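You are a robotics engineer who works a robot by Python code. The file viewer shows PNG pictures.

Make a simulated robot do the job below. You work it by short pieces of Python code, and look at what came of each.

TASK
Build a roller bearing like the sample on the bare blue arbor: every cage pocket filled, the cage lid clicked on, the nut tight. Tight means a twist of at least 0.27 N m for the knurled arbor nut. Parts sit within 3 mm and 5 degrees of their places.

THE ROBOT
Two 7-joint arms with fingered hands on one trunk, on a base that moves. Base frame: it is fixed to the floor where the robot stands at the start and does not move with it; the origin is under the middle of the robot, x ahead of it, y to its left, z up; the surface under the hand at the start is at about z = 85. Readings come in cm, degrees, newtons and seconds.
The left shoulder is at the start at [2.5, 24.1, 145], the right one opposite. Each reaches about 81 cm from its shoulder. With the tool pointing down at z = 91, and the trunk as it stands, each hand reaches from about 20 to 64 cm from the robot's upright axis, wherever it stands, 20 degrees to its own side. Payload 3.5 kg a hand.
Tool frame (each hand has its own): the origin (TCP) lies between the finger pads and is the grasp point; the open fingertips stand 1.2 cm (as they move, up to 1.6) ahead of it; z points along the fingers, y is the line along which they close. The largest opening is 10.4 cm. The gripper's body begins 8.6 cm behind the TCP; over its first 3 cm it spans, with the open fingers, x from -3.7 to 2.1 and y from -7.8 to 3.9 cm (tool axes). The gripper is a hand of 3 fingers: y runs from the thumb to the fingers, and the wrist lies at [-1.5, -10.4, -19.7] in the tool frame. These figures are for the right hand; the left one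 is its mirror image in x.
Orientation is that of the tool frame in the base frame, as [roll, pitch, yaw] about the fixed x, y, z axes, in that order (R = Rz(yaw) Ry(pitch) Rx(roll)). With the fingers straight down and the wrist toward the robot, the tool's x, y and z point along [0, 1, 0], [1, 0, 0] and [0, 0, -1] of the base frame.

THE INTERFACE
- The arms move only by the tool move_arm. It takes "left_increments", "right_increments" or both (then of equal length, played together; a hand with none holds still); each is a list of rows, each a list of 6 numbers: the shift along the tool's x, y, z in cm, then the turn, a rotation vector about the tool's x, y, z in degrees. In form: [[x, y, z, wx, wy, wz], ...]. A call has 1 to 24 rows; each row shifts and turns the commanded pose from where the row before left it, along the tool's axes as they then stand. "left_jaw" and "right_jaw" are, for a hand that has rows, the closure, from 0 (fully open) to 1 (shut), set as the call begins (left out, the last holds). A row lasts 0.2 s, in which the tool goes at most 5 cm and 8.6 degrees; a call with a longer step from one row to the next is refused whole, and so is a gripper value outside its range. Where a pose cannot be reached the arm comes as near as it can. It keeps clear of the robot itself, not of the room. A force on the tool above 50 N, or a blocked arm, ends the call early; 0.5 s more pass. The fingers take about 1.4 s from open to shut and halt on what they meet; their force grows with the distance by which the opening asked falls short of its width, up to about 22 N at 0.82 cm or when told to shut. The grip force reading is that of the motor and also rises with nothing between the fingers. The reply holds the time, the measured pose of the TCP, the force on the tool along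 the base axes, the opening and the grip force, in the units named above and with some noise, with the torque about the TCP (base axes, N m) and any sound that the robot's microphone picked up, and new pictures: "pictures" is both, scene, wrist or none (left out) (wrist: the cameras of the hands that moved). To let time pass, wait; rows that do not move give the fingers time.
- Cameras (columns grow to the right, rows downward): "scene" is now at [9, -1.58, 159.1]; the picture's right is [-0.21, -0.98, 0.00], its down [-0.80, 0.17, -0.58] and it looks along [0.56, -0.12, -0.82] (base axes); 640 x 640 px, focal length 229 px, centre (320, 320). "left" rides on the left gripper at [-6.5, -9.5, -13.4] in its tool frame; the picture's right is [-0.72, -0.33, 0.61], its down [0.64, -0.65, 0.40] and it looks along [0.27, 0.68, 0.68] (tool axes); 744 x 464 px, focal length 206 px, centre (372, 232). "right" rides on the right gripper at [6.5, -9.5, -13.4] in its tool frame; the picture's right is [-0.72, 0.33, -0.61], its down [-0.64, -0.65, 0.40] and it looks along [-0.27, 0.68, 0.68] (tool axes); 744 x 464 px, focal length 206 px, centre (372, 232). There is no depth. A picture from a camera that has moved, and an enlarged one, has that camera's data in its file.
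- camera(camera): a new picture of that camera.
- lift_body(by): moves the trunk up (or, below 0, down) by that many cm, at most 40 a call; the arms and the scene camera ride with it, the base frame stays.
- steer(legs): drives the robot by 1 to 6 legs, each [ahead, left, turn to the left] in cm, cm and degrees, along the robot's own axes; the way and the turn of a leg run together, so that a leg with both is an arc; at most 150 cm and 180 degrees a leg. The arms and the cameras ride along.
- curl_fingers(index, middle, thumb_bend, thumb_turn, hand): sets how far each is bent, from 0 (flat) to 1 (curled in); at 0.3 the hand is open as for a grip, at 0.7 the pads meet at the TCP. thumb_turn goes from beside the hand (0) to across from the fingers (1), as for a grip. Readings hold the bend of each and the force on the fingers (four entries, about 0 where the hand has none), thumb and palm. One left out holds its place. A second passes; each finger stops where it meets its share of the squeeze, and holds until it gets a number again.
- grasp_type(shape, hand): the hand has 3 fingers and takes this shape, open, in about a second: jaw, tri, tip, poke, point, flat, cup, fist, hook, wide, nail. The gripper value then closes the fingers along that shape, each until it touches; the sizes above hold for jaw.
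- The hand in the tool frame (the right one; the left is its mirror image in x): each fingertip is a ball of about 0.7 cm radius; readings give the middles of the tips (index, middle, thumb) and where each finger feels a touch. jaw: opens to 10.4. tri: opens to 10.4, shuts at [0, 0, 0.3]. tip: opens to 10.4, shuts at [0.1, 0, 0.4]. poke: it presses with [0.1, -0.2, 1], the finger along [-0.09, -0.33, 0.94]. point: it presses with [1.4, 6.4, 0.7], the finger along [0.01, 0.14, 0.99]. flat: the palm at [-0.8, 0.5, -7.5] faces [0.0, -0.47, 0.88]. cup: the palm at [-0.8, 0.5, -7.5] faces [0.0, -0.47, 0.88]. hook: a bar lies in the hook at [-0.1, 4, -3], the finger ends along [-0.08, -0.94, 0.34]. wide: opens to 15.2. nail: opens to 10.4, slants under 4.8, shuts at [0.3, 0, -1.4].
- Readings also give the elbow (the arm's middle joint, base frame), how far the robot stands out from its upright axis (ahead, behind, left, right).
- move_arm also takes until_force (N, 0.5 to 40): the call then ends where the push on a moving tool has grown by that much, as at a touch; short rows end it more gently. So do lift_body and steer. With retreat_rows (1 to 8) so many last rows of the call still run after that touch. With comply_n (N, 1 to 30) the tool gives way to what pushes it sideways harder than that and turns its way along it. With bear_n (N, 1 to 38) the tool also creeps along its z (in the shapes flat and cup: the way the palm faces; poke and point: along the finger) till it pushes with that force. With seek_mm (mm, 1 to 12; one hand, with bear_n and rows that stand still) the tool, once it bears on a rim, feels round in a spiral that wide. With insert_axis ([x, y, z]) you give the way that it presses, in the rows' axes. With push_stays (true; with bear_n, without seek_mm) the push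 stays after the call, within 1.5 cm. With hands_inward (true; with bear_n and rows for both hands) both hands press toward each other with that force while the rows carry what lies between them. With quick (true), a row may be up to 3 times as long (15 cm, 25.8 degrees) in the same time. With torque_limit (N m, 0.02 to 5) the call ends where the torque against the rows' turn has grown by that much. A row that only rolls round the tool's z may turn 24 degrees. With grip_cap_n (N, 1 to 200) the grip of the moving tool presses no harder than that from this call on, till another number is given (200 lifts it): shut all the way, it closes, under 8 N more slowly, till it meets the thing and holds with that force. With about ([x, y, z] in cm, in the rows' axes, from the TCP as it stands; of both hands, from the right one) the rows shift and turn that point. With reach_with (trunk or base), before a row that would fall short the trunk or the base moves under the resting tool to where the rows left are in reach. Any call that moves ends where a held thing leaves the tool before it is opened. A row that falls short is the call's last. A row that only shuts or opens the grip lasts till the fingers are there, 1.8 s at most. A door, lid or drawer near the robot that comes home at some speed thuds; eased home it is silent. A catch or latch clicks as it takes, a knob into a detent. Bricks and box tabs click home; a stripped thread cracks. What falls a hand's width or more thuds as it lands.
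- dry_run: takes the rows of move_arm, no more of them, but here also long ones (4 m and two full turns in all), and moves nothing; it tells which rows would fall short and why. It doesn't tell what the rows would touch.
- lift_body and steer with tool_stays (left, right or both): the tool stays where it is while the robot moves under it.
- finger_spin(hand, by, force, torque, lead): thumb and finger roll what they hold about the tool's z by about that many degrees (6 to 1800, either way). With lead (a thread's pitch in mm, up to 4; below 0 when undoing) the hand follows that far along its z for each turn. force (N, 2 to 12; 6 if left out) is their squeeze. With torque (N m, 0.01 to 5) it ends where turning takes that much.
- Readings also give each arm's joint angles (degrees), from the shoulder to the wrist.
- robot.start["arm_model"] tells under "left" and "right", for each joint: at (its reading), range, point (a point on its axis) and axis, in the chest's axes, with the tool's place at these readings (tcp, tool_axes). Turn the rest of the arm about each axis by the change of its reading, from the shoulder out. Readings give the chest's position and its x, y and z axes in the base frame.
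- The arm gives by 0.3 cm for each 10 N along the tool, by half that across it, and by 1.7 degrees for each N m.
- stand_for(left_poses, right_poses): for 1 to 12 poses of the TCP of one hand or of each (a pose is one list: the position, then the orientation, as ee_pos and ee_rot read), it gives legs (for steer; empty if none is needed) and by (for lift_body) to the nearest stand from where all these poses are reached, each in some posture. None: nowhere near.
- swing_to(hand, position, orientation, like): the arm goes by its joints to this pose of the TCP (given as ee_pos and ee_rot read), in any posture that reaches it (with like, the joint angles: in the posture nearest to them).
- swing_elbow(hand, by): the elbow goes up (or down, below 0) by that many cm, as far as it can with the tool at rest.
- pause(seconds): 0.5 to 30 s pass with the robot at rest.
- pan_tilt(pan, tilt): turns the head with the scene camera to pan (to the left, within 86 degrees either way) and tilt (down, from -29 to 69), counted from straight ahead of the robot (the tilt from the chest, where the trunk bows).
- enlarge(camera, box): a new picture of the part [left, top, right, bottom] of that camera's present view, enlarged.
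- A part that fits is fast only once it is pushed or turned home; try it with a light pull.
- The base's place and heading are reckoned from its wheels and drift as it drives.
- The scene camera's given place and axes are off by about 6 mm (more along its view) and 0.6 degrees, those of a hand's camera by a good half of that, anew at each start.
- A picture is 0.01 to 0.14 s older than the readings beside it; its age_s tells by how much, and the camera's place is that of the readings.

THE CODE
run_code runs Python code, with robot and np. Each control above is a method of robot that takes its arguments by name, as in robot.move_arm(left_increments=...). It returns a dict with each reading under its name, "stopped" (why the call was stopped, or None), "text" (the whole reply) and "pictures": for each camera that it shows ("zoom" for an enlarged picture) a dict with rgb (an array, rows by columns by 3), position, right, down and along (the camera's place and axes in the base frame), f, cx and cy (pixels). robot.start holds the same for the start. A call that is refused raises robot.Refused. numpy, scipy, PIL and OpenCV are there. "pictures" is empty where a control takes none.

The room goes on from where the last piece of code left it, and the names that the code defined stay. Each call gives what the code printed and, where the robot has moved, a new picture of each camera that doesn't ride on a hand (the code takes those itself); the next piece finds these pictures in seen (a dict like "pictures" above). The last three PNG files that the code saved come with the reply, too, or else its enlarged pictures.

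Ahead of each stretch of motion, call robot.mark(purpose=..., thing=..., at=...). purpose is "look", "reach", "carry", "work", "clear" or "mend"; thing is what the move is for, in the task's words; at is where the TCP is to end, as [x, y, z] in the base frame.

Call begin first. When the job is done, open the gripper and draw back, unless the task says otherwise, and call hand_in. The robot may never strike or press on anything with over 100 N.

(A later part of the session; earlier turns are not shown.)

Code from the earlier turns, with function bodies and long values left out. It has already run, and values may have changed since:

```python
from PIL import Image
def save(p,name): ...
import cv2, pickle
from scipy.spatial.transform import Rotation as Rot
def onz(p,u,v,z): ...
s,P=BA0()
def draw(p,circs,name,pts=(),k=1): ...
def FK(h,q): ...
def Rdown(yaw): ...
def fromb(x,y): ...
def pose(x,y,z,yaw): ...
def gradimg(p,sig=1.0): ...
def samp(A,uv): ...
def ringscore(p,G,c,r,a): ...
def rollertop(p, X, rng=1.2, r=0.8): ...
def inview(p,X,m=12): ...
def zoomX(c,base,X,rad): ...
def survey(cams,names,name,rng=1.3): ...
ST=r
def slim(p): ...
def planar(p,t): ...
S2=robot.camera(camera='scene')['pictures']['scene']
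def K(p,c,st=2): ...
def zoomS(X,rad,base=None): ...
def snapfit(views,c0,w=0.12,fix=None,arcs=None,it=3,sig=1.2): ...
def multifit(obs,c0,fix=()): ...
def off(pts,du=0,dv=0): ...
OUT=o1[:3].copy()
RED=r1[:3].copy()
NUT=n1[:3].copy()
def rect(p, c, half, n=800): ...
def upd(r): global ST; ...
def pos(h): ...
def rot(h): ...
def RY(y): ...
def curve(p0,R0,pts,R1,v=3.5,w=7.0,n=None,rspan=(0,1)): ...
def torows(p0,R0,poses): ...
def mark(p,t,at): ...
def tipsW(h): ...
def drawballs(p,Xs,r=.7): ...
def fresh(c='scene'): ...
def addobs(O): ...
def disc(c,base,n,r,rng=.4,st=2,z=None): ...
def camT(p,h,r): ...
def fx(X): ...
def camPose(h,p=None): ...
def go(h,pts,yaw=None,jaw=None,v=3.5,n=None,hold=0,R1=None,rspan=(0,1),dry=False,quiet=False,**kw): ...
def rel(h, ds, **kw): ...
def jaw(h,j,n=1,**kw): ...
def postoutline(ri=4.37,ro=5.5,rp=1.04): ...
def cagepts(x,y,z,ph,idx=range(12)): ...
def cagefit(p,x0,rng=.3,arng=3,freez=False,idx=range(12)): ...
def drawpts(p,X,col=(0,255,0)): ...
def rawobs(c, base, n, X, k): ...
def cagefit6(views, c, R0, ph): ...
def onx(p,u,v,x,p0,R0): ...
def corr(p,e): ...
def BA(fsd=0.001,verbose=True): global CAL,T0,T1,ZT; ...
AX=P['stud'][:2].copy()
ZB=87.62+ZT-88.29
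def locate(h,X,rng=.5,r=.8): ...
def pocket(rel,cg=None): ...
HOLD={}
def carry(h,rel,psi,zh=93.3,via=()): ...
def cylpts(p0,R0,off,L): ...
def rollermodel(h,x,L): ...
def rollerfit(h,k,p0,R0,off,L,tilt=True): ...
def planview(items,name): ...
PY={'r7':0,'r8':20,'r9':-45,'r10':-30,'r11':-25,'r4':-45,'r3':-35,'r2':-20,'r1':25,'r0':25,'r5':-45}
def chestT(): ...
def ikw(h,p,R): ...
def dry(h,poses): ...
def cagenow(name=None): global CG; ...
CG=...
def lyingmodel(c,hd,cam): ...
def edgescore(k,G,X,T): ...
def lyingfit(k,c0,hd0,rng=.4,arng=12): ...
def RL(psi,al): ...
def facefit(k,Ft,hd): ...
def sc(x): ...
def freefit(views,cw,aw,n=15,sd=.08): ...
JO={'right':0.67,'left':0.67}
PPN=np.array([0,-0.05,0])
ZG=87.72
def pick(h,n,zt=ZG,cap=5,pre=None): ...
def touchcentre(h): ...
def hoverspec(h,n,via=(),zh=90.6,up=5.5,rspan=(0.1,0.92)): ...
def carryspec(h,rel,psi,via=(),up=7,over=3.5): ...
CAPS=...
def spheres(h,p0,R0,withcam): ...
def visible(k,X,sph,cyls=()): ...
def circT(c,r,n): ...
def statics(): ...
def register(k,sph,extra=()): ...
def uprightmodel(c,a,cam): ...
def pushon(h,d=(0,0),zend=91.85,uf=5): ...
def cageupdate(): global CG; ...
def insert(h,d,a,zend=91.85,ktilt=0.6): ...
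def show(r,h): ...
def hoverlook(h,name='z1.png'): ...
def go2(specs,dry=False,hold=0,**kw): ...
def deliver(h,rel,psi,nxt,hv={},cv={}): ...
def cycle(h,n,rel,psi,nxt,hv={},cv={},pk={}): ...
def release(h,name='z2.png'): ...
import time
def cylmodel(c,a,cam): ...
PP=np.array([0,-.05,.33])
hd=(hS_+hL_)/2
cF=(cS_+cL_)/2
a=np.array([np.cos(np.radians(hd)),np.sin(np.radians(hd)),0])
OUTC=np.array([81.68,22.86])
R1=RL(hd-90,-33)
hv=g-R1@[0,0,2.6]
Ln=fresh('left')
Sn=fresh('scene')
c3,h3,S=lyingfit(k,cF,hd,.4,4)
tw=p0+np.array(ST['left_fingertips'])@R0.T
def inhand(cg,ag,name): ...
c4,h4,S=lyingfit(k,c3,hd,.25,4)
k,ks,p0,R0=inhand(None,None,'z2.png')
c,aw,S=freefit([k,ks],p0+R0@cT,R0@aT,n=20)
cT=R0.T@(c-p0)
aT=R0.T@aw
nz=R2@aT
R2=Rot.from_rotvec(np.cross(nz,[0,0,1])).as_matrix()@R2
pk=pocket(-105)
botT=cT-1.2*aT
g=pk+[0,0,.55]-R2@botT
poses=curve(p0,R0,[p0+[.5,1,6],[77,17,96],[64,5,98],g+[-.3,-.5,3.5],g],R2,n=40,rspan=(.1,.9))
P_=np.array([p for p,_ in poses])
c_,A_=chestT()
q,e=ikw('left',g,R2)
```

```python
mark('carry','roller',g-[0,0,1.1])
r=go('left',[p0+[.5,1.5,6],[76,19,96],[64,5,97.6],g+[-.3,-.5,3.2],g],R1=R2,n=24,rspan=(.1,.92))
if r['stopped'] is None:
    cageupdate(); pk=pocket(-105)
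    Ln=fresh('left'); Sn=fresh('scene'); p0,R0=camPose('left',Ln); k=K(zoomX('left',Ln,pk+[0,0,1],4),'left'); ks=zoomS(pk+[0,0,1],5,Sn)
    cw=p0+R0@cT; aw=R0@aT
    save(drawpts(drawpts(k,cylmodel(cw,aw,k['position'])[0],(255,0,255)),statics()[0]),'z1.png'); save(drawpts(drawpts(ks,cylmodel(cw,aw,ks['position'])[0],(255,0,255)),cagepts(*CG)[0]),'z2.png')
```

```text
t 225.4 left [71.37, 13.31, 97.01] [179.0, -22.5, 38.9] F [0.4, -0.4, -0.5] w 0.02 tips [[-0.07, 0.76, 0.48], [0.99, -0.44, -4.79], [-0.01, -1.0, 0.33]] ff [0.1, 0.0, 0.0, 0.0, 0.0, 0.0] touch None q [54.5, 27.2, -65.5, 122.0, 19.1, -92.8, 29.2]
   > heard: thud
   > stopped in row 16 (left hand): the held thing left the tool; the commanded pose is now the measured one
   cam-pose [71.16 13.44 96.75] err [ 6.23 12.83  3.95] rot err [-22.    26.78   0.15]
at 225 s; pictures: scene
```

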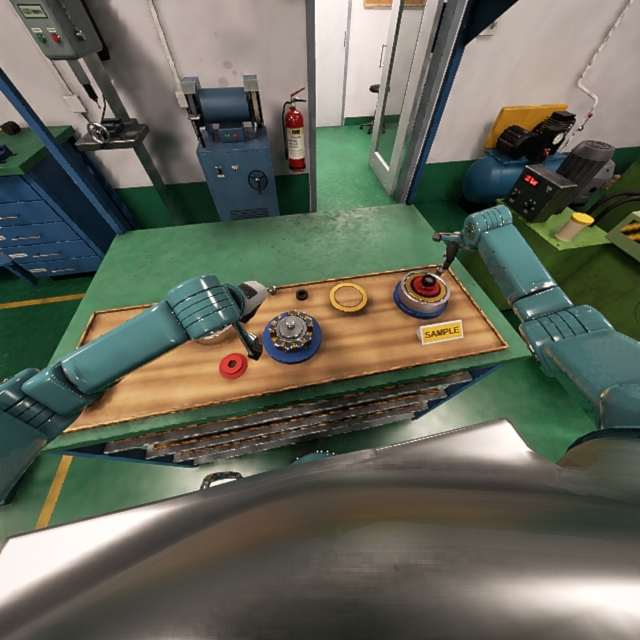

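```python
time.sleep(1.5)
Sn=fresh('scene'); Ln=fresh('left'); save(Ln,'l.png'); save(zoomS([72,14,87],20,Sn),'z1.png'); Rn=fresh('right'); save(Rn,'r.png')
```

```text
at 225 s; pictures: l.png, z1.png, r.png
```

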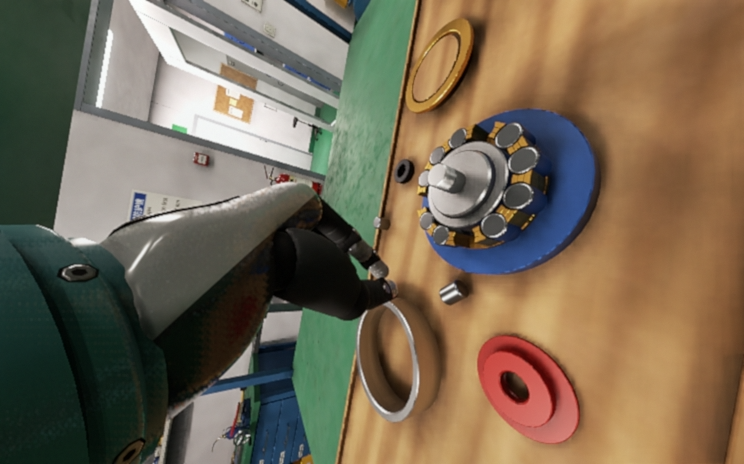

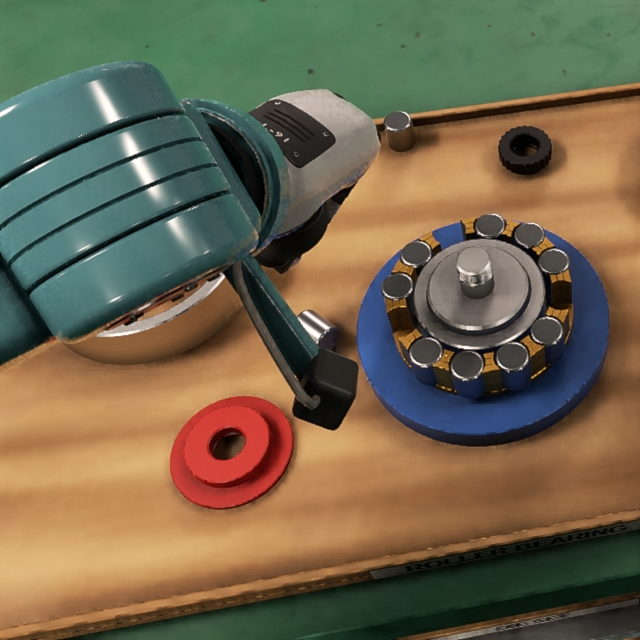

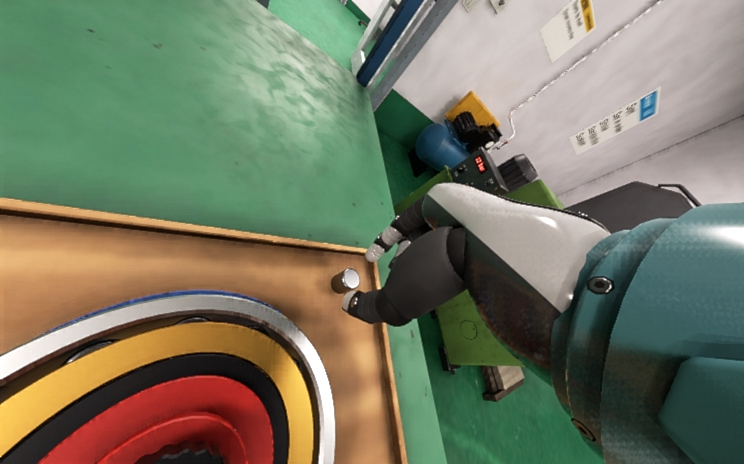

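```python
X0=onz(K(Ln,'left'),454,292,86.69); k=K(zoomX('left',Ln,X0,4),'left'); ks=zoomS(X0,5,Sn)
cL_,hL_,S=lyingfit(k,X0,20,.4,28); print(cL_,hL_,S); cS_,hS_,S=lyingfit(ks,cL_,hL_,.3,8); print(cS_,hS_,S)
save(drawpts(ks,lyingmodel(cS_,hS_,ks['position'])[0]),'z1.png'); save(drawpts(k,lyingmodel(cL_,hL_,k['position'])[0]),'z2.png')
kk=zoomS([*AX,89.5],9,Sn); print('base',snapfit([kk],[*AX,ZB,7.78],w=.3,fix=(2,3)),AX,ST['chest position'],ST['robot x, y, heading'],Sn['position'],S2['position'],Sn['along'],S2['along'])
hd=(hS_+hL_)/2; cF=(cS_+cL_)/2; a=np.array([np.cos(np.radians(hd)),np.sin(np.radians(hd)),0])
for sg,al in ((1,-40),(-1,40)):
    R1=RL(hd-90,al); g=cF+0.35*sg*a+[0,0,.03]-R1@PP; print('lean',al,dry('left',[(g-R1@[0,0,3],R1),(g,R1)]).split('fingertips')[0])
    for nm,t,rr in [('index',(0,2.2,.4),.8),('index dip',(-.2,2.6,-1.5),1.1),('index pip',(-.4,3.6,-3.4),1.1),('thumb',(0,-2.35,.3),.9),('thumb ip',(0,-3.2,-2),1.2),('thumb base',(.3,-3.6,-6.8),2.3),('mid',(.9,1,-3.2),1.),('mid pip',(1,3.3,-3.8),1.1),('cam',(-6.5,-9.8,-13.8),2.3)]:
        X=g+R1@np.array(t); print('  ',nm,X,'ring',round(np.linalg.norm(X[:2]-OUTC)-6.75-rr,2),'arbor r',round(np.linalg.norm(X[:2]-AX)-rr,2),'washer',round(np.linalg.norm(X[:2]-fx(RED)[:2])-3.5-rr,2),'bottom z',round(X[2]-rr,2))
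```

```text
[71.88 14.6  86.69] 26.764777460334948 2.6832299404987032
[72.05 14.73 86.69] 26.562205613064958 2.129797062041494
base [67.69  5.06 87.42  7.78  0.01 88.  ] [67.73  5.06] [28.07, 16.89, 124.92] [24.75, 17.44, -15.4] [ 36.71  12.83 138.95] [ 36.6   12.63 139.05] [ 0.51 -0.27 -0.82] [ 0.51 -0.27 -0.82]
lean -40 every row is in reach
left 
   index [73.25 12.79 86.67] ring 5.58 arbor r 8.7 washer 6.33 bottom z 85.87
   index dip [74.38 12.91 88.25] ring 4.49 arbor r 9.19 washer 6.63 bottom z 87.15
   index pip [75.79 12.5  89.83] ring 4.07 arbor r 9.87 washer 7.89 bottom z 88.73
   thumb [71.26 16.89 86.74] ring 4.36 arbor r 11.44 washer 1.79 bottom z 85.84
   thumb ip [72.2  18.31 88.5 ] ring 2.56 arbor r 12.79 washer 1.32 bottom z 87.3
   thumb base [74.99 20.16 91.99] ring -1.83 arbor r 14.45 washer 2.24 bottom z 89.69
   mid [75.39 15.21 88.85] ring 2.15 arbor r 11.72 washer 5.9 bottom z 87.85
   mid pip [76.84 13.36 89.24] ring 2.81 arbor r 11.23 washer 8.08 bottom z 88.14
   cam [ 71.57  25.38 101.72] ring 1.37 arbor r 18.38 washer 0.21 bottom z 99.42
lean 40 every row is in reach
left 
   index [72.7  12.52 86.67] ring 6.14 arbor r 8.17 washer 6.25 bottom z 85.87
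   index dip [71.66 11.54 87.99] ring 7.27 arbor r 6.48 washer 6.3 bottom z 86.89
   index pip [70.88 10.03 89.32] ring 8.92 arbor r 4.79 washer 7.42 bottom z 88.22
   thumb [70.6  16.56 86.74] ring 5.09 arbor r 10.95 washer 1.63 bottom z 85.84
   thumb ip [68.9  16.65 88.5 ] ring 6.26 arbor r 10.45 washer 0.42 bottom z 87.3
   thumb base [66.17 15.73 92.37] ring 8.02 arbor r 8.48 washer -0.04 bottom z 90.07
   mid [70.71 12.86 90.  ] ring 7.09 arbor r 7.35 washer 4.81 bottom z 89.0
   mid pip [71.47 10.67 90.53] ring 8.05 arbor r 5.64 washer 7.03 bottom z 89.43
   cam [54.71 16.91 93.37] ring 18.57 arbor r 15.3 washer 7.34 bottom z 91.07
at 225 s; pictures: scene, z1.png, z2.png
```

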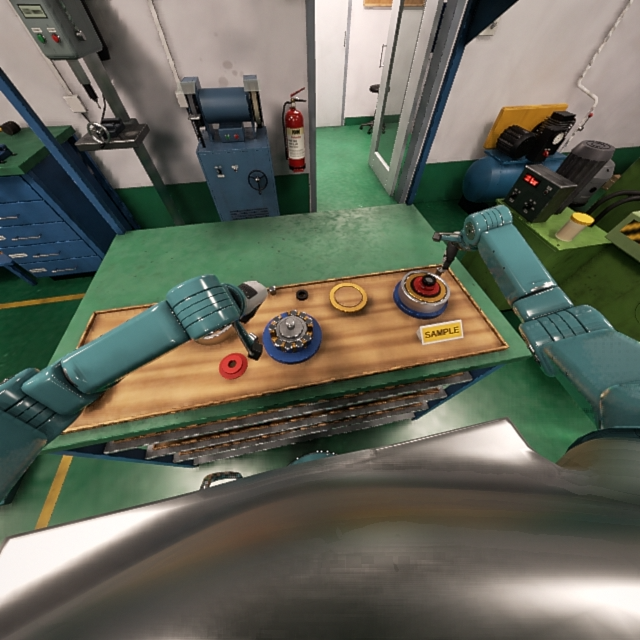

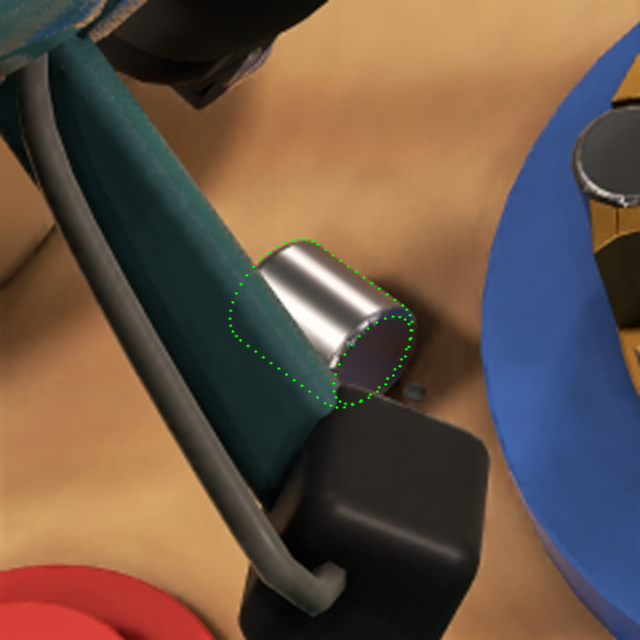

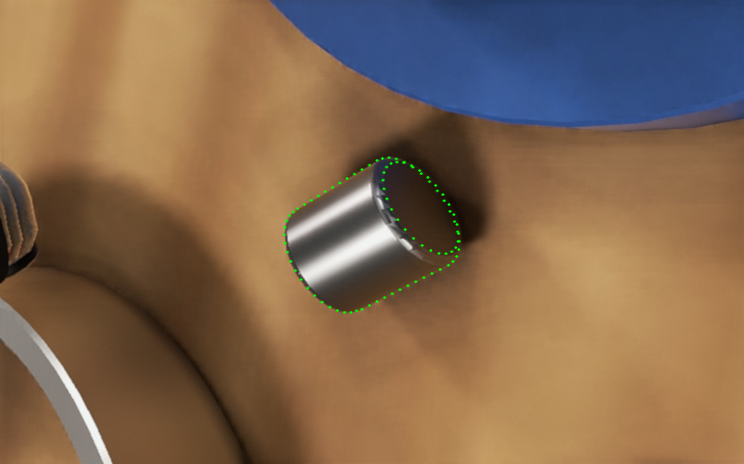

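```python
S=fresh('scene'); k1=zoomS([72,10,87],22,S); k2=zoomS(cF,6,S)
Image.fromarray(k1['rgb']).save('a.png'); Image.fromarray(k2['rgb']).save('b.png')
L=fresh('left'); Image.fromarray(L['rgb']).save('c.png')
print(cF,hd,a,ZG,JO,PY,HOLD); print(P); print(CAPS)
print(ST['text'])
```

```text
[71.97 14.67 86.69] 26.66349153669995 [0.89 0.45 0.  ] 87.72 {'right': 0.67, 'left': 0.67} {'r7': 0, 'r8': 45, 'r9': -50, 'r10': -30, 'r11': -25, 'r4': -62, 'r3': -35, 'r2': -20, 'r1': 30, 'r0': 15, 'r5': -45} {'right': {'L': np.float64(2.072505306005013), 'off': array([-0.03, -0.13,  0.  ]), 'rel': -45}, 'left': {'L': np.float64(2.179625508303019), 'off': array([-0.04, -0.18,  0.  ]), 'rel': -105}}
{'r0': array([93.52, 51.  , 88.09]), 'r1': array([90.11, 52.27, 88.09]), 'r10': array([ 62.22, -46.96,  88.09]), 'r11': array([ 53.02, -42.32,  88.09]), 'r2': array([70.97, 44.56, 88.09]), 'r3': array([70.87, 33.66, 88.09]), 'r4': array([71.67, 26.6 , 88.09]), 'r5': array([85.24,  4.17, 88.09]), 'r6': array([ 63.46, -17.45,  88.09]), 'r7': array([ 50.99, -21.65,  88.09]), 'r8': array([ 48.14, -25.17,  88.09]), 'r9': array([ 68.47, -47.48,  88.09]), 'sstud': array([ 63.14, -34.74,  93.76]), 'stud': array([67.73,  5.06, 93.8 ]), 'cage1': array([86.83, 41.77, 88.66]), 'cage0': array([86.5 , 41.91, 88.61]), 'inner0': array([ 55.28, -12.83,  88.61]), 'cage2': array([67.79,  5.03, 90.5 ])}
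[((0, -1.6, 0.3), 0.82), ((0, -2.7, -1.8), 1.15), ((0, -3.6, -4.3), 1.35), ((-0.3, -3.4, -6.8), 2.2), None, ((0, 1.45, 0.38), 0.8), ((0.2, 2, -1.3), 1.0), ((0.4, 3.2, -3.3), 1.05), ((0.6, 3, -7.5), 1.15), None, ((-0.9, -0.3, -5.3), 0.8), ((-0.9, 1, -3.2), 1.0), ((-1, 3.3, -3.8), 1.1), None, ((-0.5, 0.8, -9.5), 2.9), ((-1, -5, -13), 3.2), ((-1.5, -10.4, -19.7), 4.6)]
time_s: 225.4
left_ee_pos: [71.37, 13.31, 97.01]
left_ee_rot: [179.0, -22.5, 38.9]
left_ft_force: [0.4, -0.4, -0.5]
left_ft_torque: [-0.06, -0.01, -0.01]
left_gripper_width: 0.02
left_gripper_force: 0.0
left_shape: tip
left_bend: [0.66, 0.93, 0.69, 1.0]
left_finger forces: [0.1, 0.0, 0.0, 0.0, 0.0, 0.0]
left_fingertips: [[-0.07, 0.76, 0.48], [0.99, -0.44, -4.79], [-0.01, -1.0, 0.33]]
left_joint angles: [54.5, 27.2, -65.5, 122.0, 19.1, -92.8, 29.2]
left_elbow: [60.45, 44.6, 107.31]
right_ee_pos: [68.4, -47.36, 90.61]
right_ee_rot: [-179.9, 0.1, 40.0]
right_ft_force: [0.2, 0.4, -0.1]
right_ft_torque: [-0.03, 0.02, -0.01]
right_gripper_width: 3.38
right_gripper_force: 0.0
right_shape: tip
right_bend: [0.56, 0.93, 0.57, 1.0]
right_finger forces: [0.1, 0.0, 0.0, 0.1, 0.1, 0.0]
right_fingertips: [[0.07, 2.47, 0.43], [-0.89, -0.29, -4.7], [-0.1, -2.65, 0.25]]
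right_joint angles: [43.9, 40.5, -17.8, 65.6, 23.2, -67.4, 34.0]
right_elbow: [34.86, -29.51, 108.14]
left joints allow a turn about the tool's z of: [220.0, -80.0]
trunk travel left (down, up): [-34.4, 41.0]
robot x, y, heading: [24.75, 17.44, -15.4]
stands out: [63.9, 24.0, 42.4, 55.2]
chest position: [28.07, 16.89, 124.92]
chest axes: [[0.9602, -0.2629, -0.0949], [0.2639, 0.9645, -0.0016], [0.0919, -0.0235, 0.9955]]
head pan, tilt: [-12.1, 54.8]
heard: thud
stopped in row 16 (left hand): the held thing left the tool; the commanded pose is now the measured one
at 225 s; pictures: a.png, b.png, c.png
```

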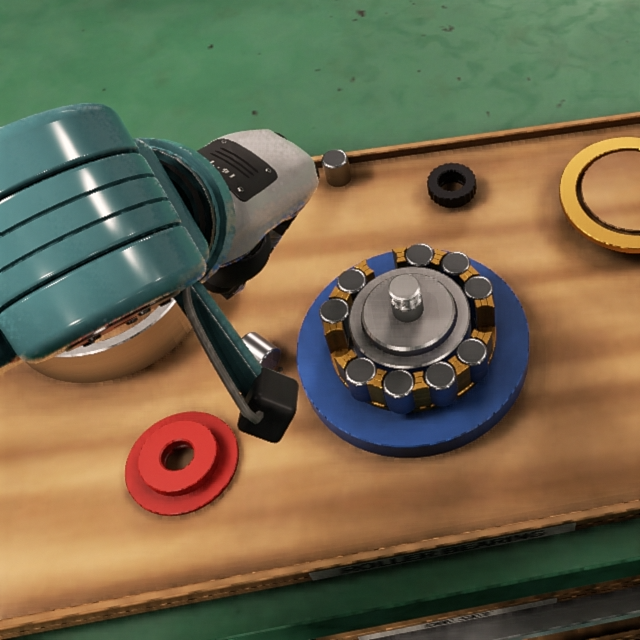

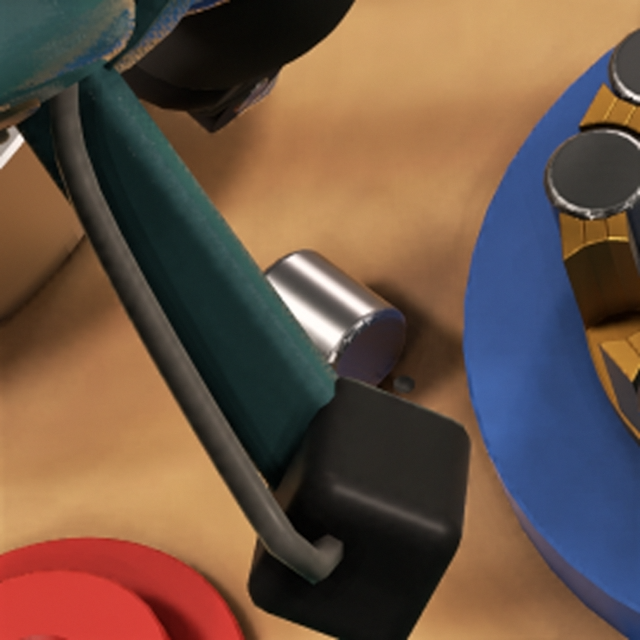

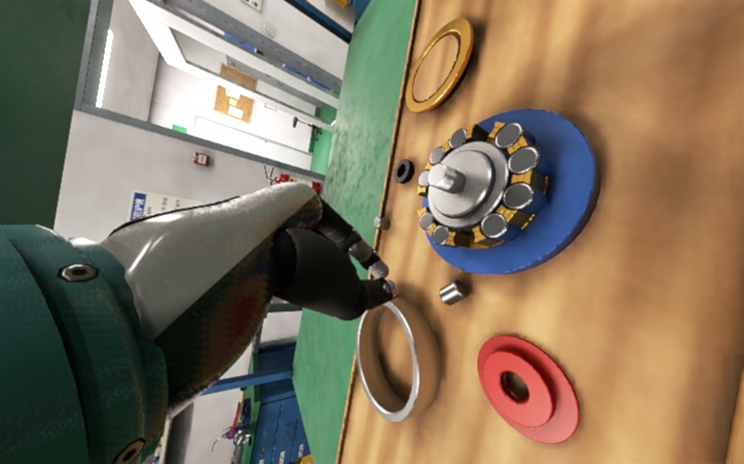

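```python
print(PP,PPN,OUTC)
FL=ZT-2.4
OBS={'base':(AX,7.78,ZB),'cage':(AX,5.95,90.5),'stud':(AX,1.0,93.8),'outer':(fx(OUT)[:2],6.75,89.3),'redf':(fx(RED)[:2],3.5,86.1),'redh':(fx(RED)[:2],2.4,86.95),'r5':(P['r5'][:2],1.0,ZT),'nut':(fx(NUT)[:2],1.9,87.15)}
def clear(h,p,R,op=0.0,obs=None,withcam=True):
    obs=obs or OBS
    C,Rr=spheres(h,p,R,withcam); C=C[:len(C)-10] if withcam else C; Rr=Rr[:len(C)]
    C=C.copy(); C[:21]-=R[:,1]*op/2; C[21:42]+=R[:,1]*op/2
    out={'floor':round(float((C[:,2]-Rr-FL).min()),2)}
    for n,(c,r,z) in obs.items():
        dr=np.maximum(np.linalg.norm(C[:,:2]-np.asarray(c)[:2],axis=1)-r,0); dz=np.maximum(C[:,2]-z,0); d=np.hypot(dr,dz)-Rr
        if d.min()<1.5: out[n]=(round(float(d.min()),2),int(d.argmin()))
    return out
def tiltpath(cF,hd,lean0,phi,shift,dyaw,n=12,lift=0.1,along=0.35):
    a=np.array([np.cos(np.radians(hd)),np.sin(np.radians(hd)),0]); R0=RL(hd-90,lean0); G=cF+along*a; p0=G-R0@PP; E=cF-1.2*a-[0,0,1.0]
    tt=np.linspace(0,1,1001); vel=np.clip(np.minimum(tt,1-tt)/0.2,0,1); e=np.cumsum(vel); e=(e-e[0])/(e[-1]-e[0])
    out=[]
    for f in np.interp(np.arange(0,n+1)/n,tt,e):
        M=Rot.from_euler('z',dyaw*f,degrees=True).as_matrix()@Rot.from_rotvec(R0[:,1]*np.radians(phi*f)).as_matrix()
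        out.append((E+M@(p0-E)+np.r_[shift,0]*f+[0,0,lift*np.sin(np.pi*f)**.5 if 0<f<1 else 0],M@R0))
    c=E+M@(cF-E)+np.r_[shift,0]
    return out,c,M@a
for sh,dy in (([0,0],0),([1.5,1.5],0),([2,2],0),([1,2.5],0),([1.5,1.5],-15)):
    ps,c,ax_=tiltpath(cF,hd,-35,80,np.array(sh,float),dy)
    print(sh,dy,c,ax_)
    for i in (0,4,8,12): print('  ',i,clear('left',*ps[i],op=0.4 if i not in (0,12) else 1.9))
print(dry('left',[ps[0],ps[6],ps[12]]))
```

```text
[ 0.   -0.05  0.33] [ 0.   -0.05  0.  ] [81.68 22.86]
[0, 0] 0 [70.2  13.78 87.05] [0.16 0.08 0.98]
   0 {'floor': 0.16, 'base': (0.84, 21), 'outer': (1.01, 19)}
   4 {'floor': 0.77, 'base': (0.7, 23)}
   8 {'floor': 1.09, 'base': (-0.11, 22), 'cage': (-0.66, 34)}
   12 {'floor': 0.86, 'base': (-0.8, 21), 'cage': (-1.07, 36), 'stud': (0.54, 41)}
[1.5, 1.5] 0 [71.7  15.28 87.05] [0.16 0.08 0.98]
   0 {'floor': 0.16, 'base': (0.84, 21), 'outer': (1.01, 19)}
   4 {'floor': 0.77, 'base': (1.29, 23)}
   8 {'floor': 1.09, 'base': (1.0, 25), 'cage': (0.63, 34)}
   12 {'floor': 0.86, 'base': (0.05, 26), 'cage': (-1.07, 36), 'redf': (1.3, 2), 'redh': (1.36, 5)}
[2, 2] 0 [72.2  15.78 87.05] [0.16 0.08 0.98]
   0 {'floor': 0.16, 'base': (0.84, 21), 'outer': (1.01, 19)}
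   4 {'floor': 0.77, 'base': (1.49, 23)}
   8 {'floor': 1.09, 'base': (1.37, 26), 'cage': (1.07, 36)}
   12 {'floor': 0.86, 'base': (0.4, 29), 'cage': (-0.93, 37), 'redf': (1.28, 2), 'redh': (1.25, 6)}
[1, 2.5] 0 [71.2  16.28 87.05] [0.16 0.08 0.98]
   0 {'floor': 0.16, 'base': (0.84, 21), 'outer': (1.01, 19)}
   4 {'floor': 0.77, 'base': (1.46, 23)}
   8 {'floor': 1.09, 'base': (1.35, 26), 'cage': (1.02, 36)}
   12 {'floor': 0.86, 'base': (0.38, 29), 'cage': (-0.88, 37), 'redf': (0.67, 0), 'redh': (0.63, 3)}
[1.5, 1.5] -15 [71.63 15.47 87.05] [0.17 0.04 0.98]
   0 {'floor': 0.16, 'base': (0.84, 21), 'outer': (1.01, 19)}
   4 {'floor': 0.77, 'base': (1.13, 23)}
   8 {'floor': 1.09, 'base': (0.81, 25), 'cage': (0.32, 34)}
   12 {'floor': 0.86, 'base': (-0.08, 26), 'cage': (-1.07, 36), 'redf': (1.3, 2), 'redh': (1.17, 6)}
every row is in reach
left fingertips at the last pose, as now bent (base frame): [[72.0, 14.5, 87.3], [68.8, 15.1, 91.7], [71.6, 16.3, 87.5]]
at 225 s; pictures: scene
```

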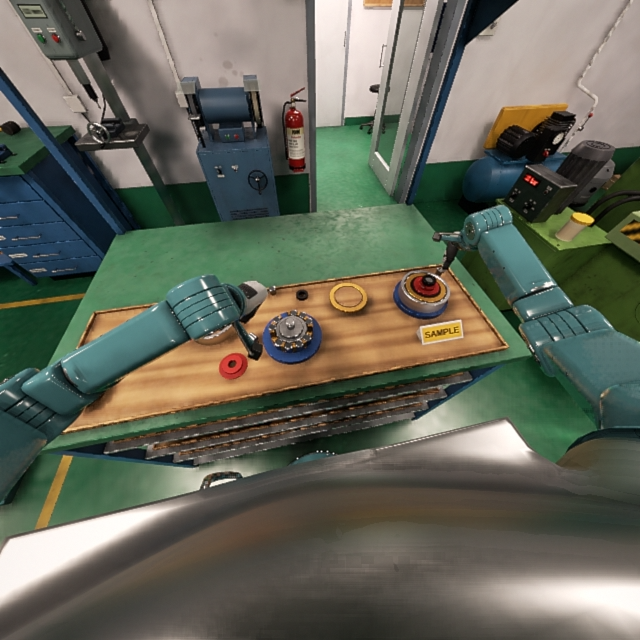

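```python
def tiltpath(cF,hd,lean0,phi,shift,dyaw,n=12,lift=0.15,along=0.3):
    a=np.array([np.cos(np.radians(hd)),np.sin(np.radians(hd)),0]); s=np.sign(phi); R0=RL(hd-90,lean0); G=cF+s*along*a; p0=G-R0@PP; E=cF-s*1.2*a-[0,0,1.0]
    tt=np.linspace(0,1,1001); vel=np.clip(np.minimum(tt,1-tt)/0.2,0,1); e=np.cumsum(vel); e=(e-e[0])/(e[-1]-e[0])
    out=[]
    for f in np.interp(np.arange(0,n+1)/n,tt,e):
        M=Rot.from_euler('z',dyaw*f,degrees=True).as_matrix()@Rot.from_rotvec(R0[:,1]*np.radians(phi*f)).as_matrix()
        out.append((E+M@(p0-E)+np.r_[shift,0]*f+[0,0,lift*np.sin(np.pi*f)**.5 if 0<f<1 else 0],M@R0))
    c=E+M@(cF-E)+np.r_[shift,0]
    return out,c,s*M@a
def minclear(ps):
    m=9
    for i,(p,R) in enumerate(ps):
        d=clear('left',p,R,op=1.9 if i in (0,len(ps)-1) else 1.3)
        m=min([m]+[v[0] for k,v in d.items() if k!='floor'])
    return m
res=[]
for lean0,phi in ((-35,78),(-40,78),(20,-78),(25,-78),(30,-78)):
    for sx in (0,2,4,6):
        for sy in (-2,-1,0,1,2):
            for dy in (-45,-30,-15,0,15):
                ps,c,ax_=tiltpath(cF,hd,lean0,phi,np.array([sx,sy],float),dy,n=5)
                res.append((round(minclear(ps),2),lean0,phi,sx,sy,dy,c.round(1)))
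res.sort(key=lambda x:-x[0]+0.02*np.hypot(x[3],x[4]))
for r_ in res[:14]: print(r_)
print([r_ for r_ in res if r_[2]<0][:6])
```

```text
(0.8, -35, 78, 6, 0, 15, array([76.4, 13.6, 87.1]))
(0.8, -35, 78, 6, -1, 15, array([76.4, 12.6, 87.1]))
(0.8, -35, 78, 6, 1, 15, array([76.4, 14.6, 87.1]))
(0.8, -35, 78, 6, 2, 15, array([76.4, 15.6, 87.1]))
(0.69, -35, 78, 4, 2, 15, array([74.4, 15.6, 87.1]))
(0.7, -35, 78, 6, 1, 0, array([76.2, 14.8, 87.1]))
(0.6, -35, 78, 4, 2, -30, array([74.2, 16.2, 87.1]))
(0.5, -40, 78, 2, 2, -45, array([72.2, 16.4, 87.1]))
(0.5, -40, 78, 4, 1, -45, array([74.2, 15.4, 87.1]))
(0.5, -40, 78, 4, 1, 15, array([74.4, 14.6, 87.1]))
(0.54, -35, 78, 6, 2, 0, array([76.2, 15.8, 87.1]))
(0.5, -40, 78, 4, 2, -30, array([74.2, 16.2, 87.1]))
(0.5, -40, 78, 4, 2, 0, array([74.2, 15.8, 87.1]))
(0.5, -40, 78, 4, 2, 15, array([74.4, 15.6, 87.1]))
[(-0.62, 20, -78, 0, -2, 15, array([73.6, 13.7, 87.1])), (-0.73, 20, -78, 0, -1, 15, array([73.6, 14.7, 87.1])), (-0.76, 20, -78, 0, -2, 0, array([73.7, 13.5, 87.1])), (-0.79, 20, -78, 0, -1, 0, array([73.7, 14.5, 87.1])), (-0.8, 20, -78, 0, -2, -45, array([73.7, 13. , 87.1])), (-0.87, 20, -78, 0, 0, 0, array([73.7, 15.5, 87.1]))]
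at 225 s; pictures: none, as the robot has not moved
```

```python
ps,cU,axU=tiltpath(cF,hd,-35,80,np.array([6.,0.]),15,lift=0.5)
print(minclear(ps),cU,axU); print(dry('left',[ps[0],ps[4],ps[8],ps[12]]))
g0,Rg=ps[0]; p0,R0=camPose('left'); hov=g0+[0,0,1.5]
path=curve(p0,R0,[g0+[0,0,6],hov],Rg,rspan=(0,0.85)); print(len(path),minclear(path))
if minclear(path)>0.6:
    mark('mend','roller',g0)
    r=go('left',[g0+[0,0,6],hov],R1=Rg,rspan=(0,0.85),jaw=0.67,hold=1)
    Ln=fresh('left'); k=K(zoomX('left',Ln,cF,3.5),'left'); p0,R0=camPose('left',Ln)
    c1,h1,s1=lyingfit(k,cF,hd); print(c1,h1,s1)
    ks=zoomS(cF,5,fresh('scene')); c2,h2,s2=lyingfit(ks,cF,hd); print(c2,h2,s2)
    save(drawpts(k,lyingmodel(c1,h1,k['position'])[0]),'a.png'); save(drawpts(ks,lyingmodel(c2,h2,ks['position'])[0]),'b.png')
```

```text
0.8 [76.31 13.61 87.05] [0.13 0.12 0.98]
every row is in reach
left fingertips at the last pose, as now bent (base frame): [[77.1, 12.9, 87.2], [74.0, 11.7, 91.7], [75.8, 14.2, 87.4]]
13 0.96
t 228.5 left [72.62, 14.8, 88.51] [-179.6, 34.7, 26.9] F [-0.3, -0.7, -0.4] w 3.07 tips [[0.07, 2.46, 0.45], [0.85, -0.38, -4.72], [-0.04, -2.39, 0.31]] ff [0.0, 0.1, 0.0, 0.0, 0.0, 0.1] touch None q [44.3, 30.8, -44.4, 78.4, 89.2, -66.6, -15.6]
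   cam-pose [72.54 14.98 88.47] err [0.11 0.14 0.01] rot err [ 0.49 -0.15  0.  ]
[71.88 15.   86.69] 15.410402434239415 2.3156931465568245
[72.   14.72 86.69] 26.71522985641573 2.5197890515157084
at 229 s; pictures: scene, a.png, b.png
```

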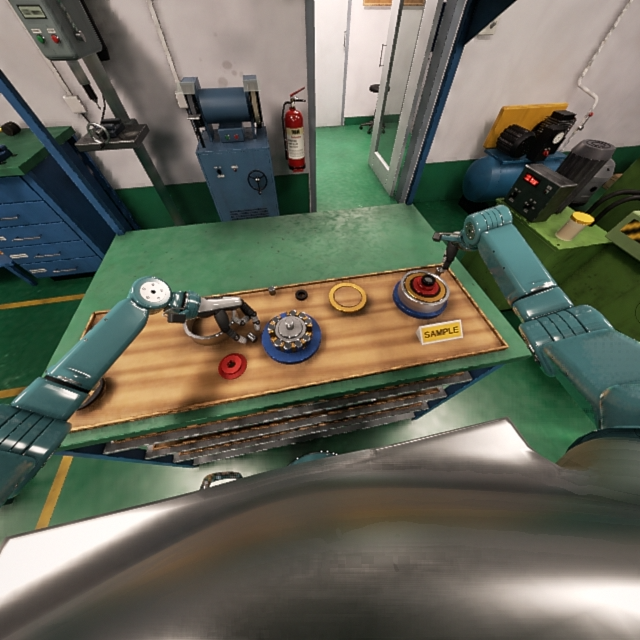

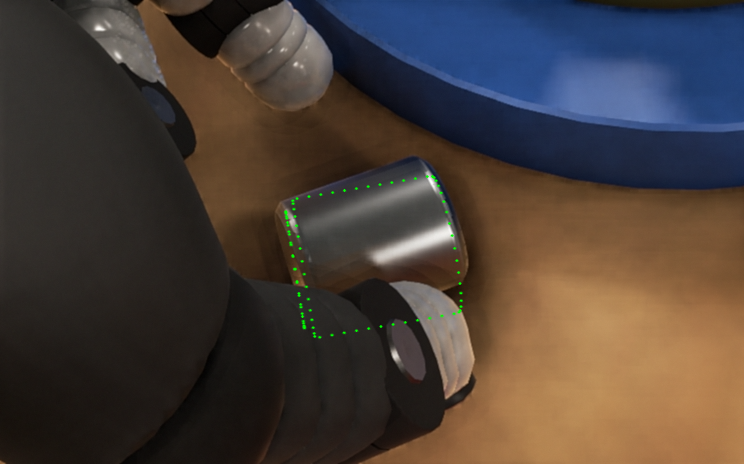

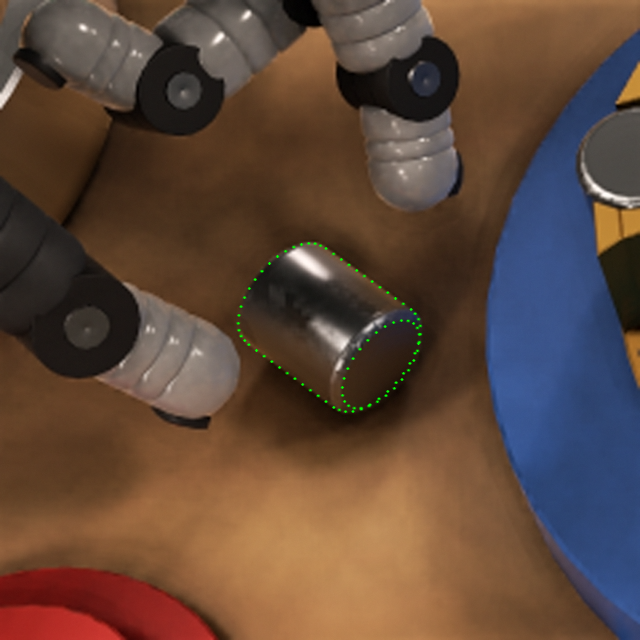

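```python
p0,R0=camPose('left'); pm=(p0+pos('left'))/2; dlt=p0-pm
poses=[(g0+dlt+[0,0,z],Rg) for z in (1.1,0.6,0.25,0.1,0.0,-0.1,-0.2,-0.3,-0.4)]
r=upd(robot.move_arm(left_increments=torows(p0,R0,poses),until_force=1.5)); show(r,'left'); print(camPose('left')[0],g0)
Ln=fresh('left'); k=K(zoomX('left',Ln,cF,3.5),'left'); ks=zoomS(cF,4,fresh('scene'))
save(drawpts(k,lyingmodel(cF,hd,k['position'])[0]),'a.png'); save(drawpts(ks,lyingmodel(cF,hd,ks['position'])[0]),'b.png')
```

```text
t 230.3 left [72.39, 14.58, 86.96] [-179.9, 35.0, 26.6] F [0.5, -0.6, 0.0] w 3.23 tips [[0.07, 2.46, 0.45], [0.85, -0.38, -4.72], [-0.04, -2.39, 0.31]] ff [0.1, 0.0, 0.1, 0.0, 0.2, 0.0] touch None q [43.1, 29.8, -44.4, 76.3, 89.4, -65.7, -18.0]
   > stopped in row 6 (left hand): the force on the tool changed by as much as was asked; the commanded pose now lies on the row's line, as far along as the tool got
[72.35 14.74 87.04] [72.43 14.84 86.96]
at 230 s; pictures: scene, a.png, b.png
```

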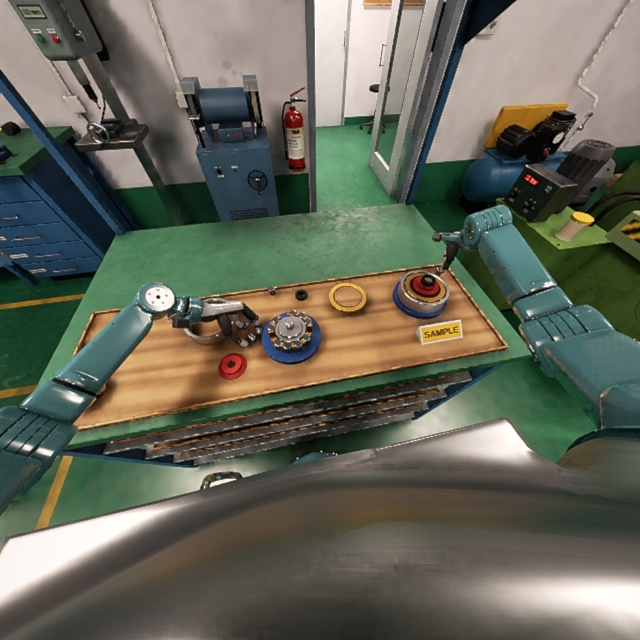

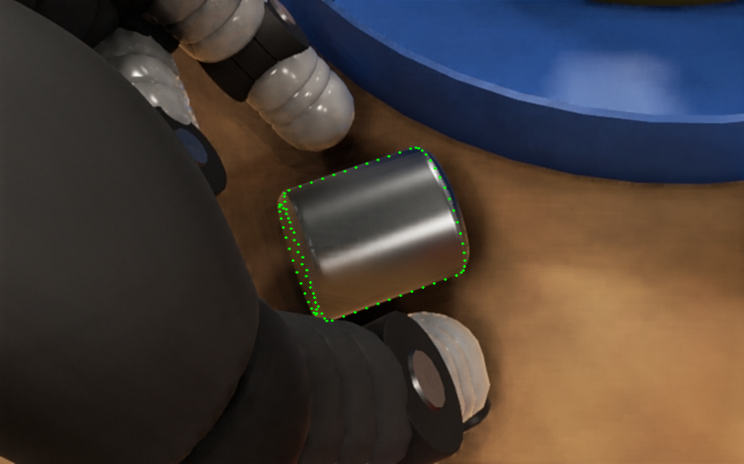

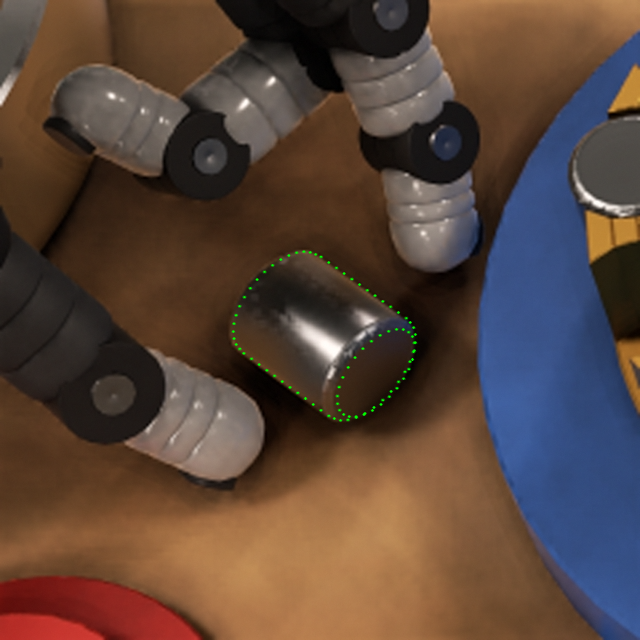

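```python
ps,cU,axU=tiltpath(cF,hd,-35,80,np.array([6.,0.]),15,lift=0.45,along=0.15)
rows=torows(ps[0][0],ps[0][1],[(p+[0,0,0.05],R) for p,R in ps[1:]])
print(np.round(np.linalg.norm(np.array(rows)[:,3:],axis=1),1))
mark('mend','roller',ps[-1][0])
r=jaw('left',1.0,n=1,grip_cap_n=3)
ff=r['left_finger forces']
if ff[0]>1.2 and ff[4]>1.2:
    r=upd(robot.move_arm(left_increments=rows)); show(r,'left')
    k,ks,p0,R0=inhand(None,None,'a.png'); print(p0,ps[-1][0])
```

```text
[1.8 5.3 8.2 8.5 8.5 8.5 8.5 8.5 8.5 8.2 5.3 1.7]
t 231.6 left [72.4, 14.61, 86.95] [-179.9, 35.0, 26.6] F [0.5, -0.4, 0.9] w 1.39 tips [[-0.09, 1.31, 0.46], [0.87, -0.28, -4.99], [-0.04, -1.65, 0.25]] ff [3.7, 0.0, 0.1, 0.0, 4.8, 0.0] touch [[-0.04, 0.83, 0.47], None, [0.15, -1.28, 0.48]] q [43.1, 29.8, -44.4, 76.3, 89.4, -65.7, -18.0]
t 234.4 left [76.42, 13.3, 87.63] [-179.8, -44.7, 41.6] F [-0.2, -0.1, -0.9] w 1.3 tips [[-0.1, 1.44, 0.36], [0.89, -0.26, -5.25], [-0.06, -1.7, 0.27]] ff [4.0, 0.0, 0.0, 0.0, 3.9, 0.1] touch [[-0.09, 0.91, 0.45], None, [-0.09, -1.09, 0.26]] q [45.5, 17.6, -73.6, 99.2, -11.6, -86.6, 23.5]
[76.23 13.43 87.43] [76.19 13.44 87.43]
at 234 s; pictures: scene, a.png
```

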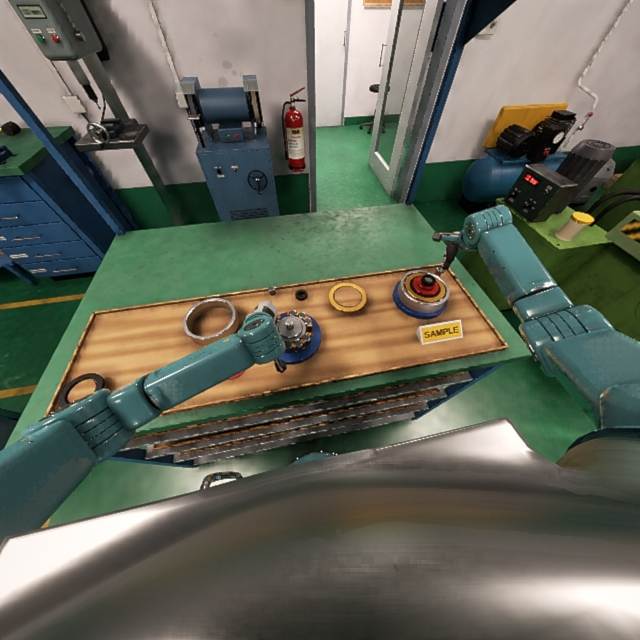

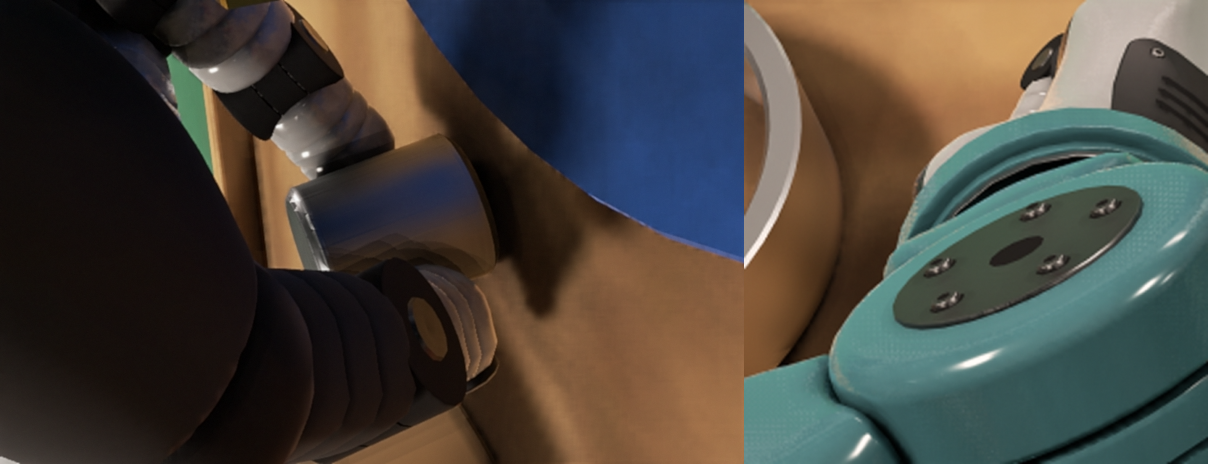

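```python
r=rel('left',[[0,0,-.1]]*4,until_force=1.5)
r=jaw('left',0.67,n=2)
k,ks,p0,R0=inhand(None,None,'a.png'); print(p0)
c=p0+R0@PP; print(c)
X,T=uprightmodel(np.array([c[0],c[1],ZT-1.2]),np.array([0,0,1.]),k['position']); save(drawpts(k,X),'b.png')
```

```text
t 235.8 left [76.22, 13.3, 87.38] [-179.7, -44.6, 41.6] F [-0.6, -0.1, 0.2] w 1.33 tips [[-0.1, 1.44, 0.36], [0.89, -0.26, -5.25], [-0.04, -1.67, 0.32]] ff [3.7, 0.0, 0.0, 0.0, 3.8, 0.1] touch [[-0.1, 0.89, 0.45], None, [-0.04, -1.01, 0.36]] q [45.2, 17.5, -73.7, 99.2, -11.8, -86.5, 23.6]
   > stopped in row 4 (left hand): the force on the tool changed by as much as was asked; the commanded pose now lies on the row's line, as far along as the tool got
   cam-pose [76.22 13.39 87.4 ]
t 237.4 left [76.31, 13.38, 87.37] [-179.7, -44.6, 41.6] F [-0.2, -0.4, 0.0] w 3.44 tips [[-0.15, 2.46, 0.4], [0.9, -0.23, -4.8], [0.04, -2.52, 0.38]] ff [0.1, 0.1, 0.0, 0.0, 0.0, 0.1] touch None q [45.2, 17.7, -73.7, 99.2, -11.7, -86.4, 23.6]
[76.26 13.57 87.34]
[76.4  13.76 87.11]
at 237 s; pictures: scene, a.png, b.png
```

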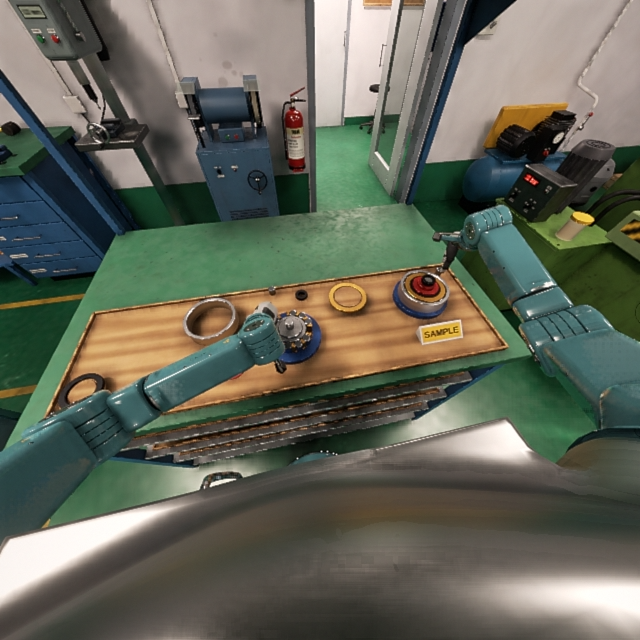

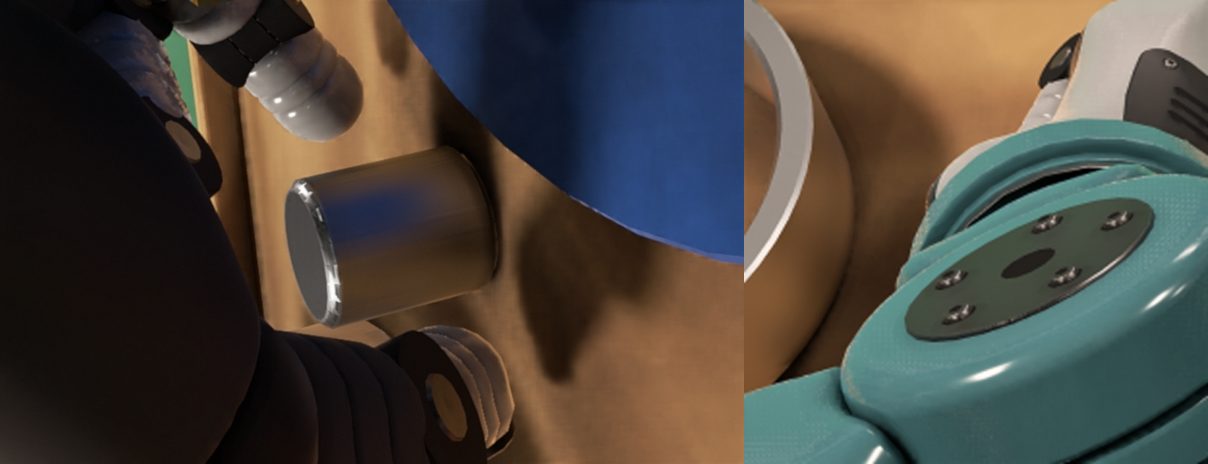

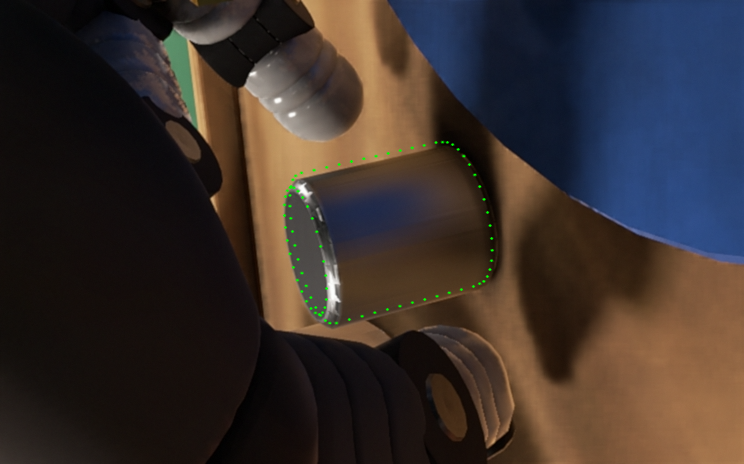

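```python
R1=RY(-58); cU=np.array([76.36,13.72,ZT]); g=np.array([cU[0],cU[1],87.75])-R1@PPN
path=curve(*camPose('left'),[g],R1); print(len(path),minclear(path))
mark('reach','roller',g)
r=go('left',[g],R1=R1,hold=1)
Y,S,t=locate('left',cU); print(Y,S); save(t,'a.png')
ks=zoomS(cU,4,fresh('scene')); Y2,S2_=rollertop(ks,cU,.5); print(Y2,S2_); draw(ks,[[*Y2,.8]],'b.png')
p0,R0=camPose('left'); print('tool offset',R0.T@(Y-p0))
```

```text
9 1.15
t 239.7 left [76.37, 13.29, 87.89] [179.8, -0.2, 31.8] F [-0.5, 0.4, -0.5] w 3.44 tips [[-0.15, 2.46, 0.4], [0.94, -0.33, -4.74], [0.04, -2.52, 0.38]] ff [0.0, 0.0, 0.1, 0.0, 0.0, 0.0] touch None q [45.7, 30.4, -53.2, 96.5, 45.1, -61.8, 6.6]
   cam-pose [76.42 13.52 87.69] err [ 0.03 -0.16 -0.06] rot err [-0.1  -0.3  -0.05]
[76.29 13.8  88.09] 2.7568886
[76.31 13.68 88.09] 3.318056
tool offset [ 0.04 -0.3  -0.4 ]
at 240 s; pictures: scene, a.png, b.png
```

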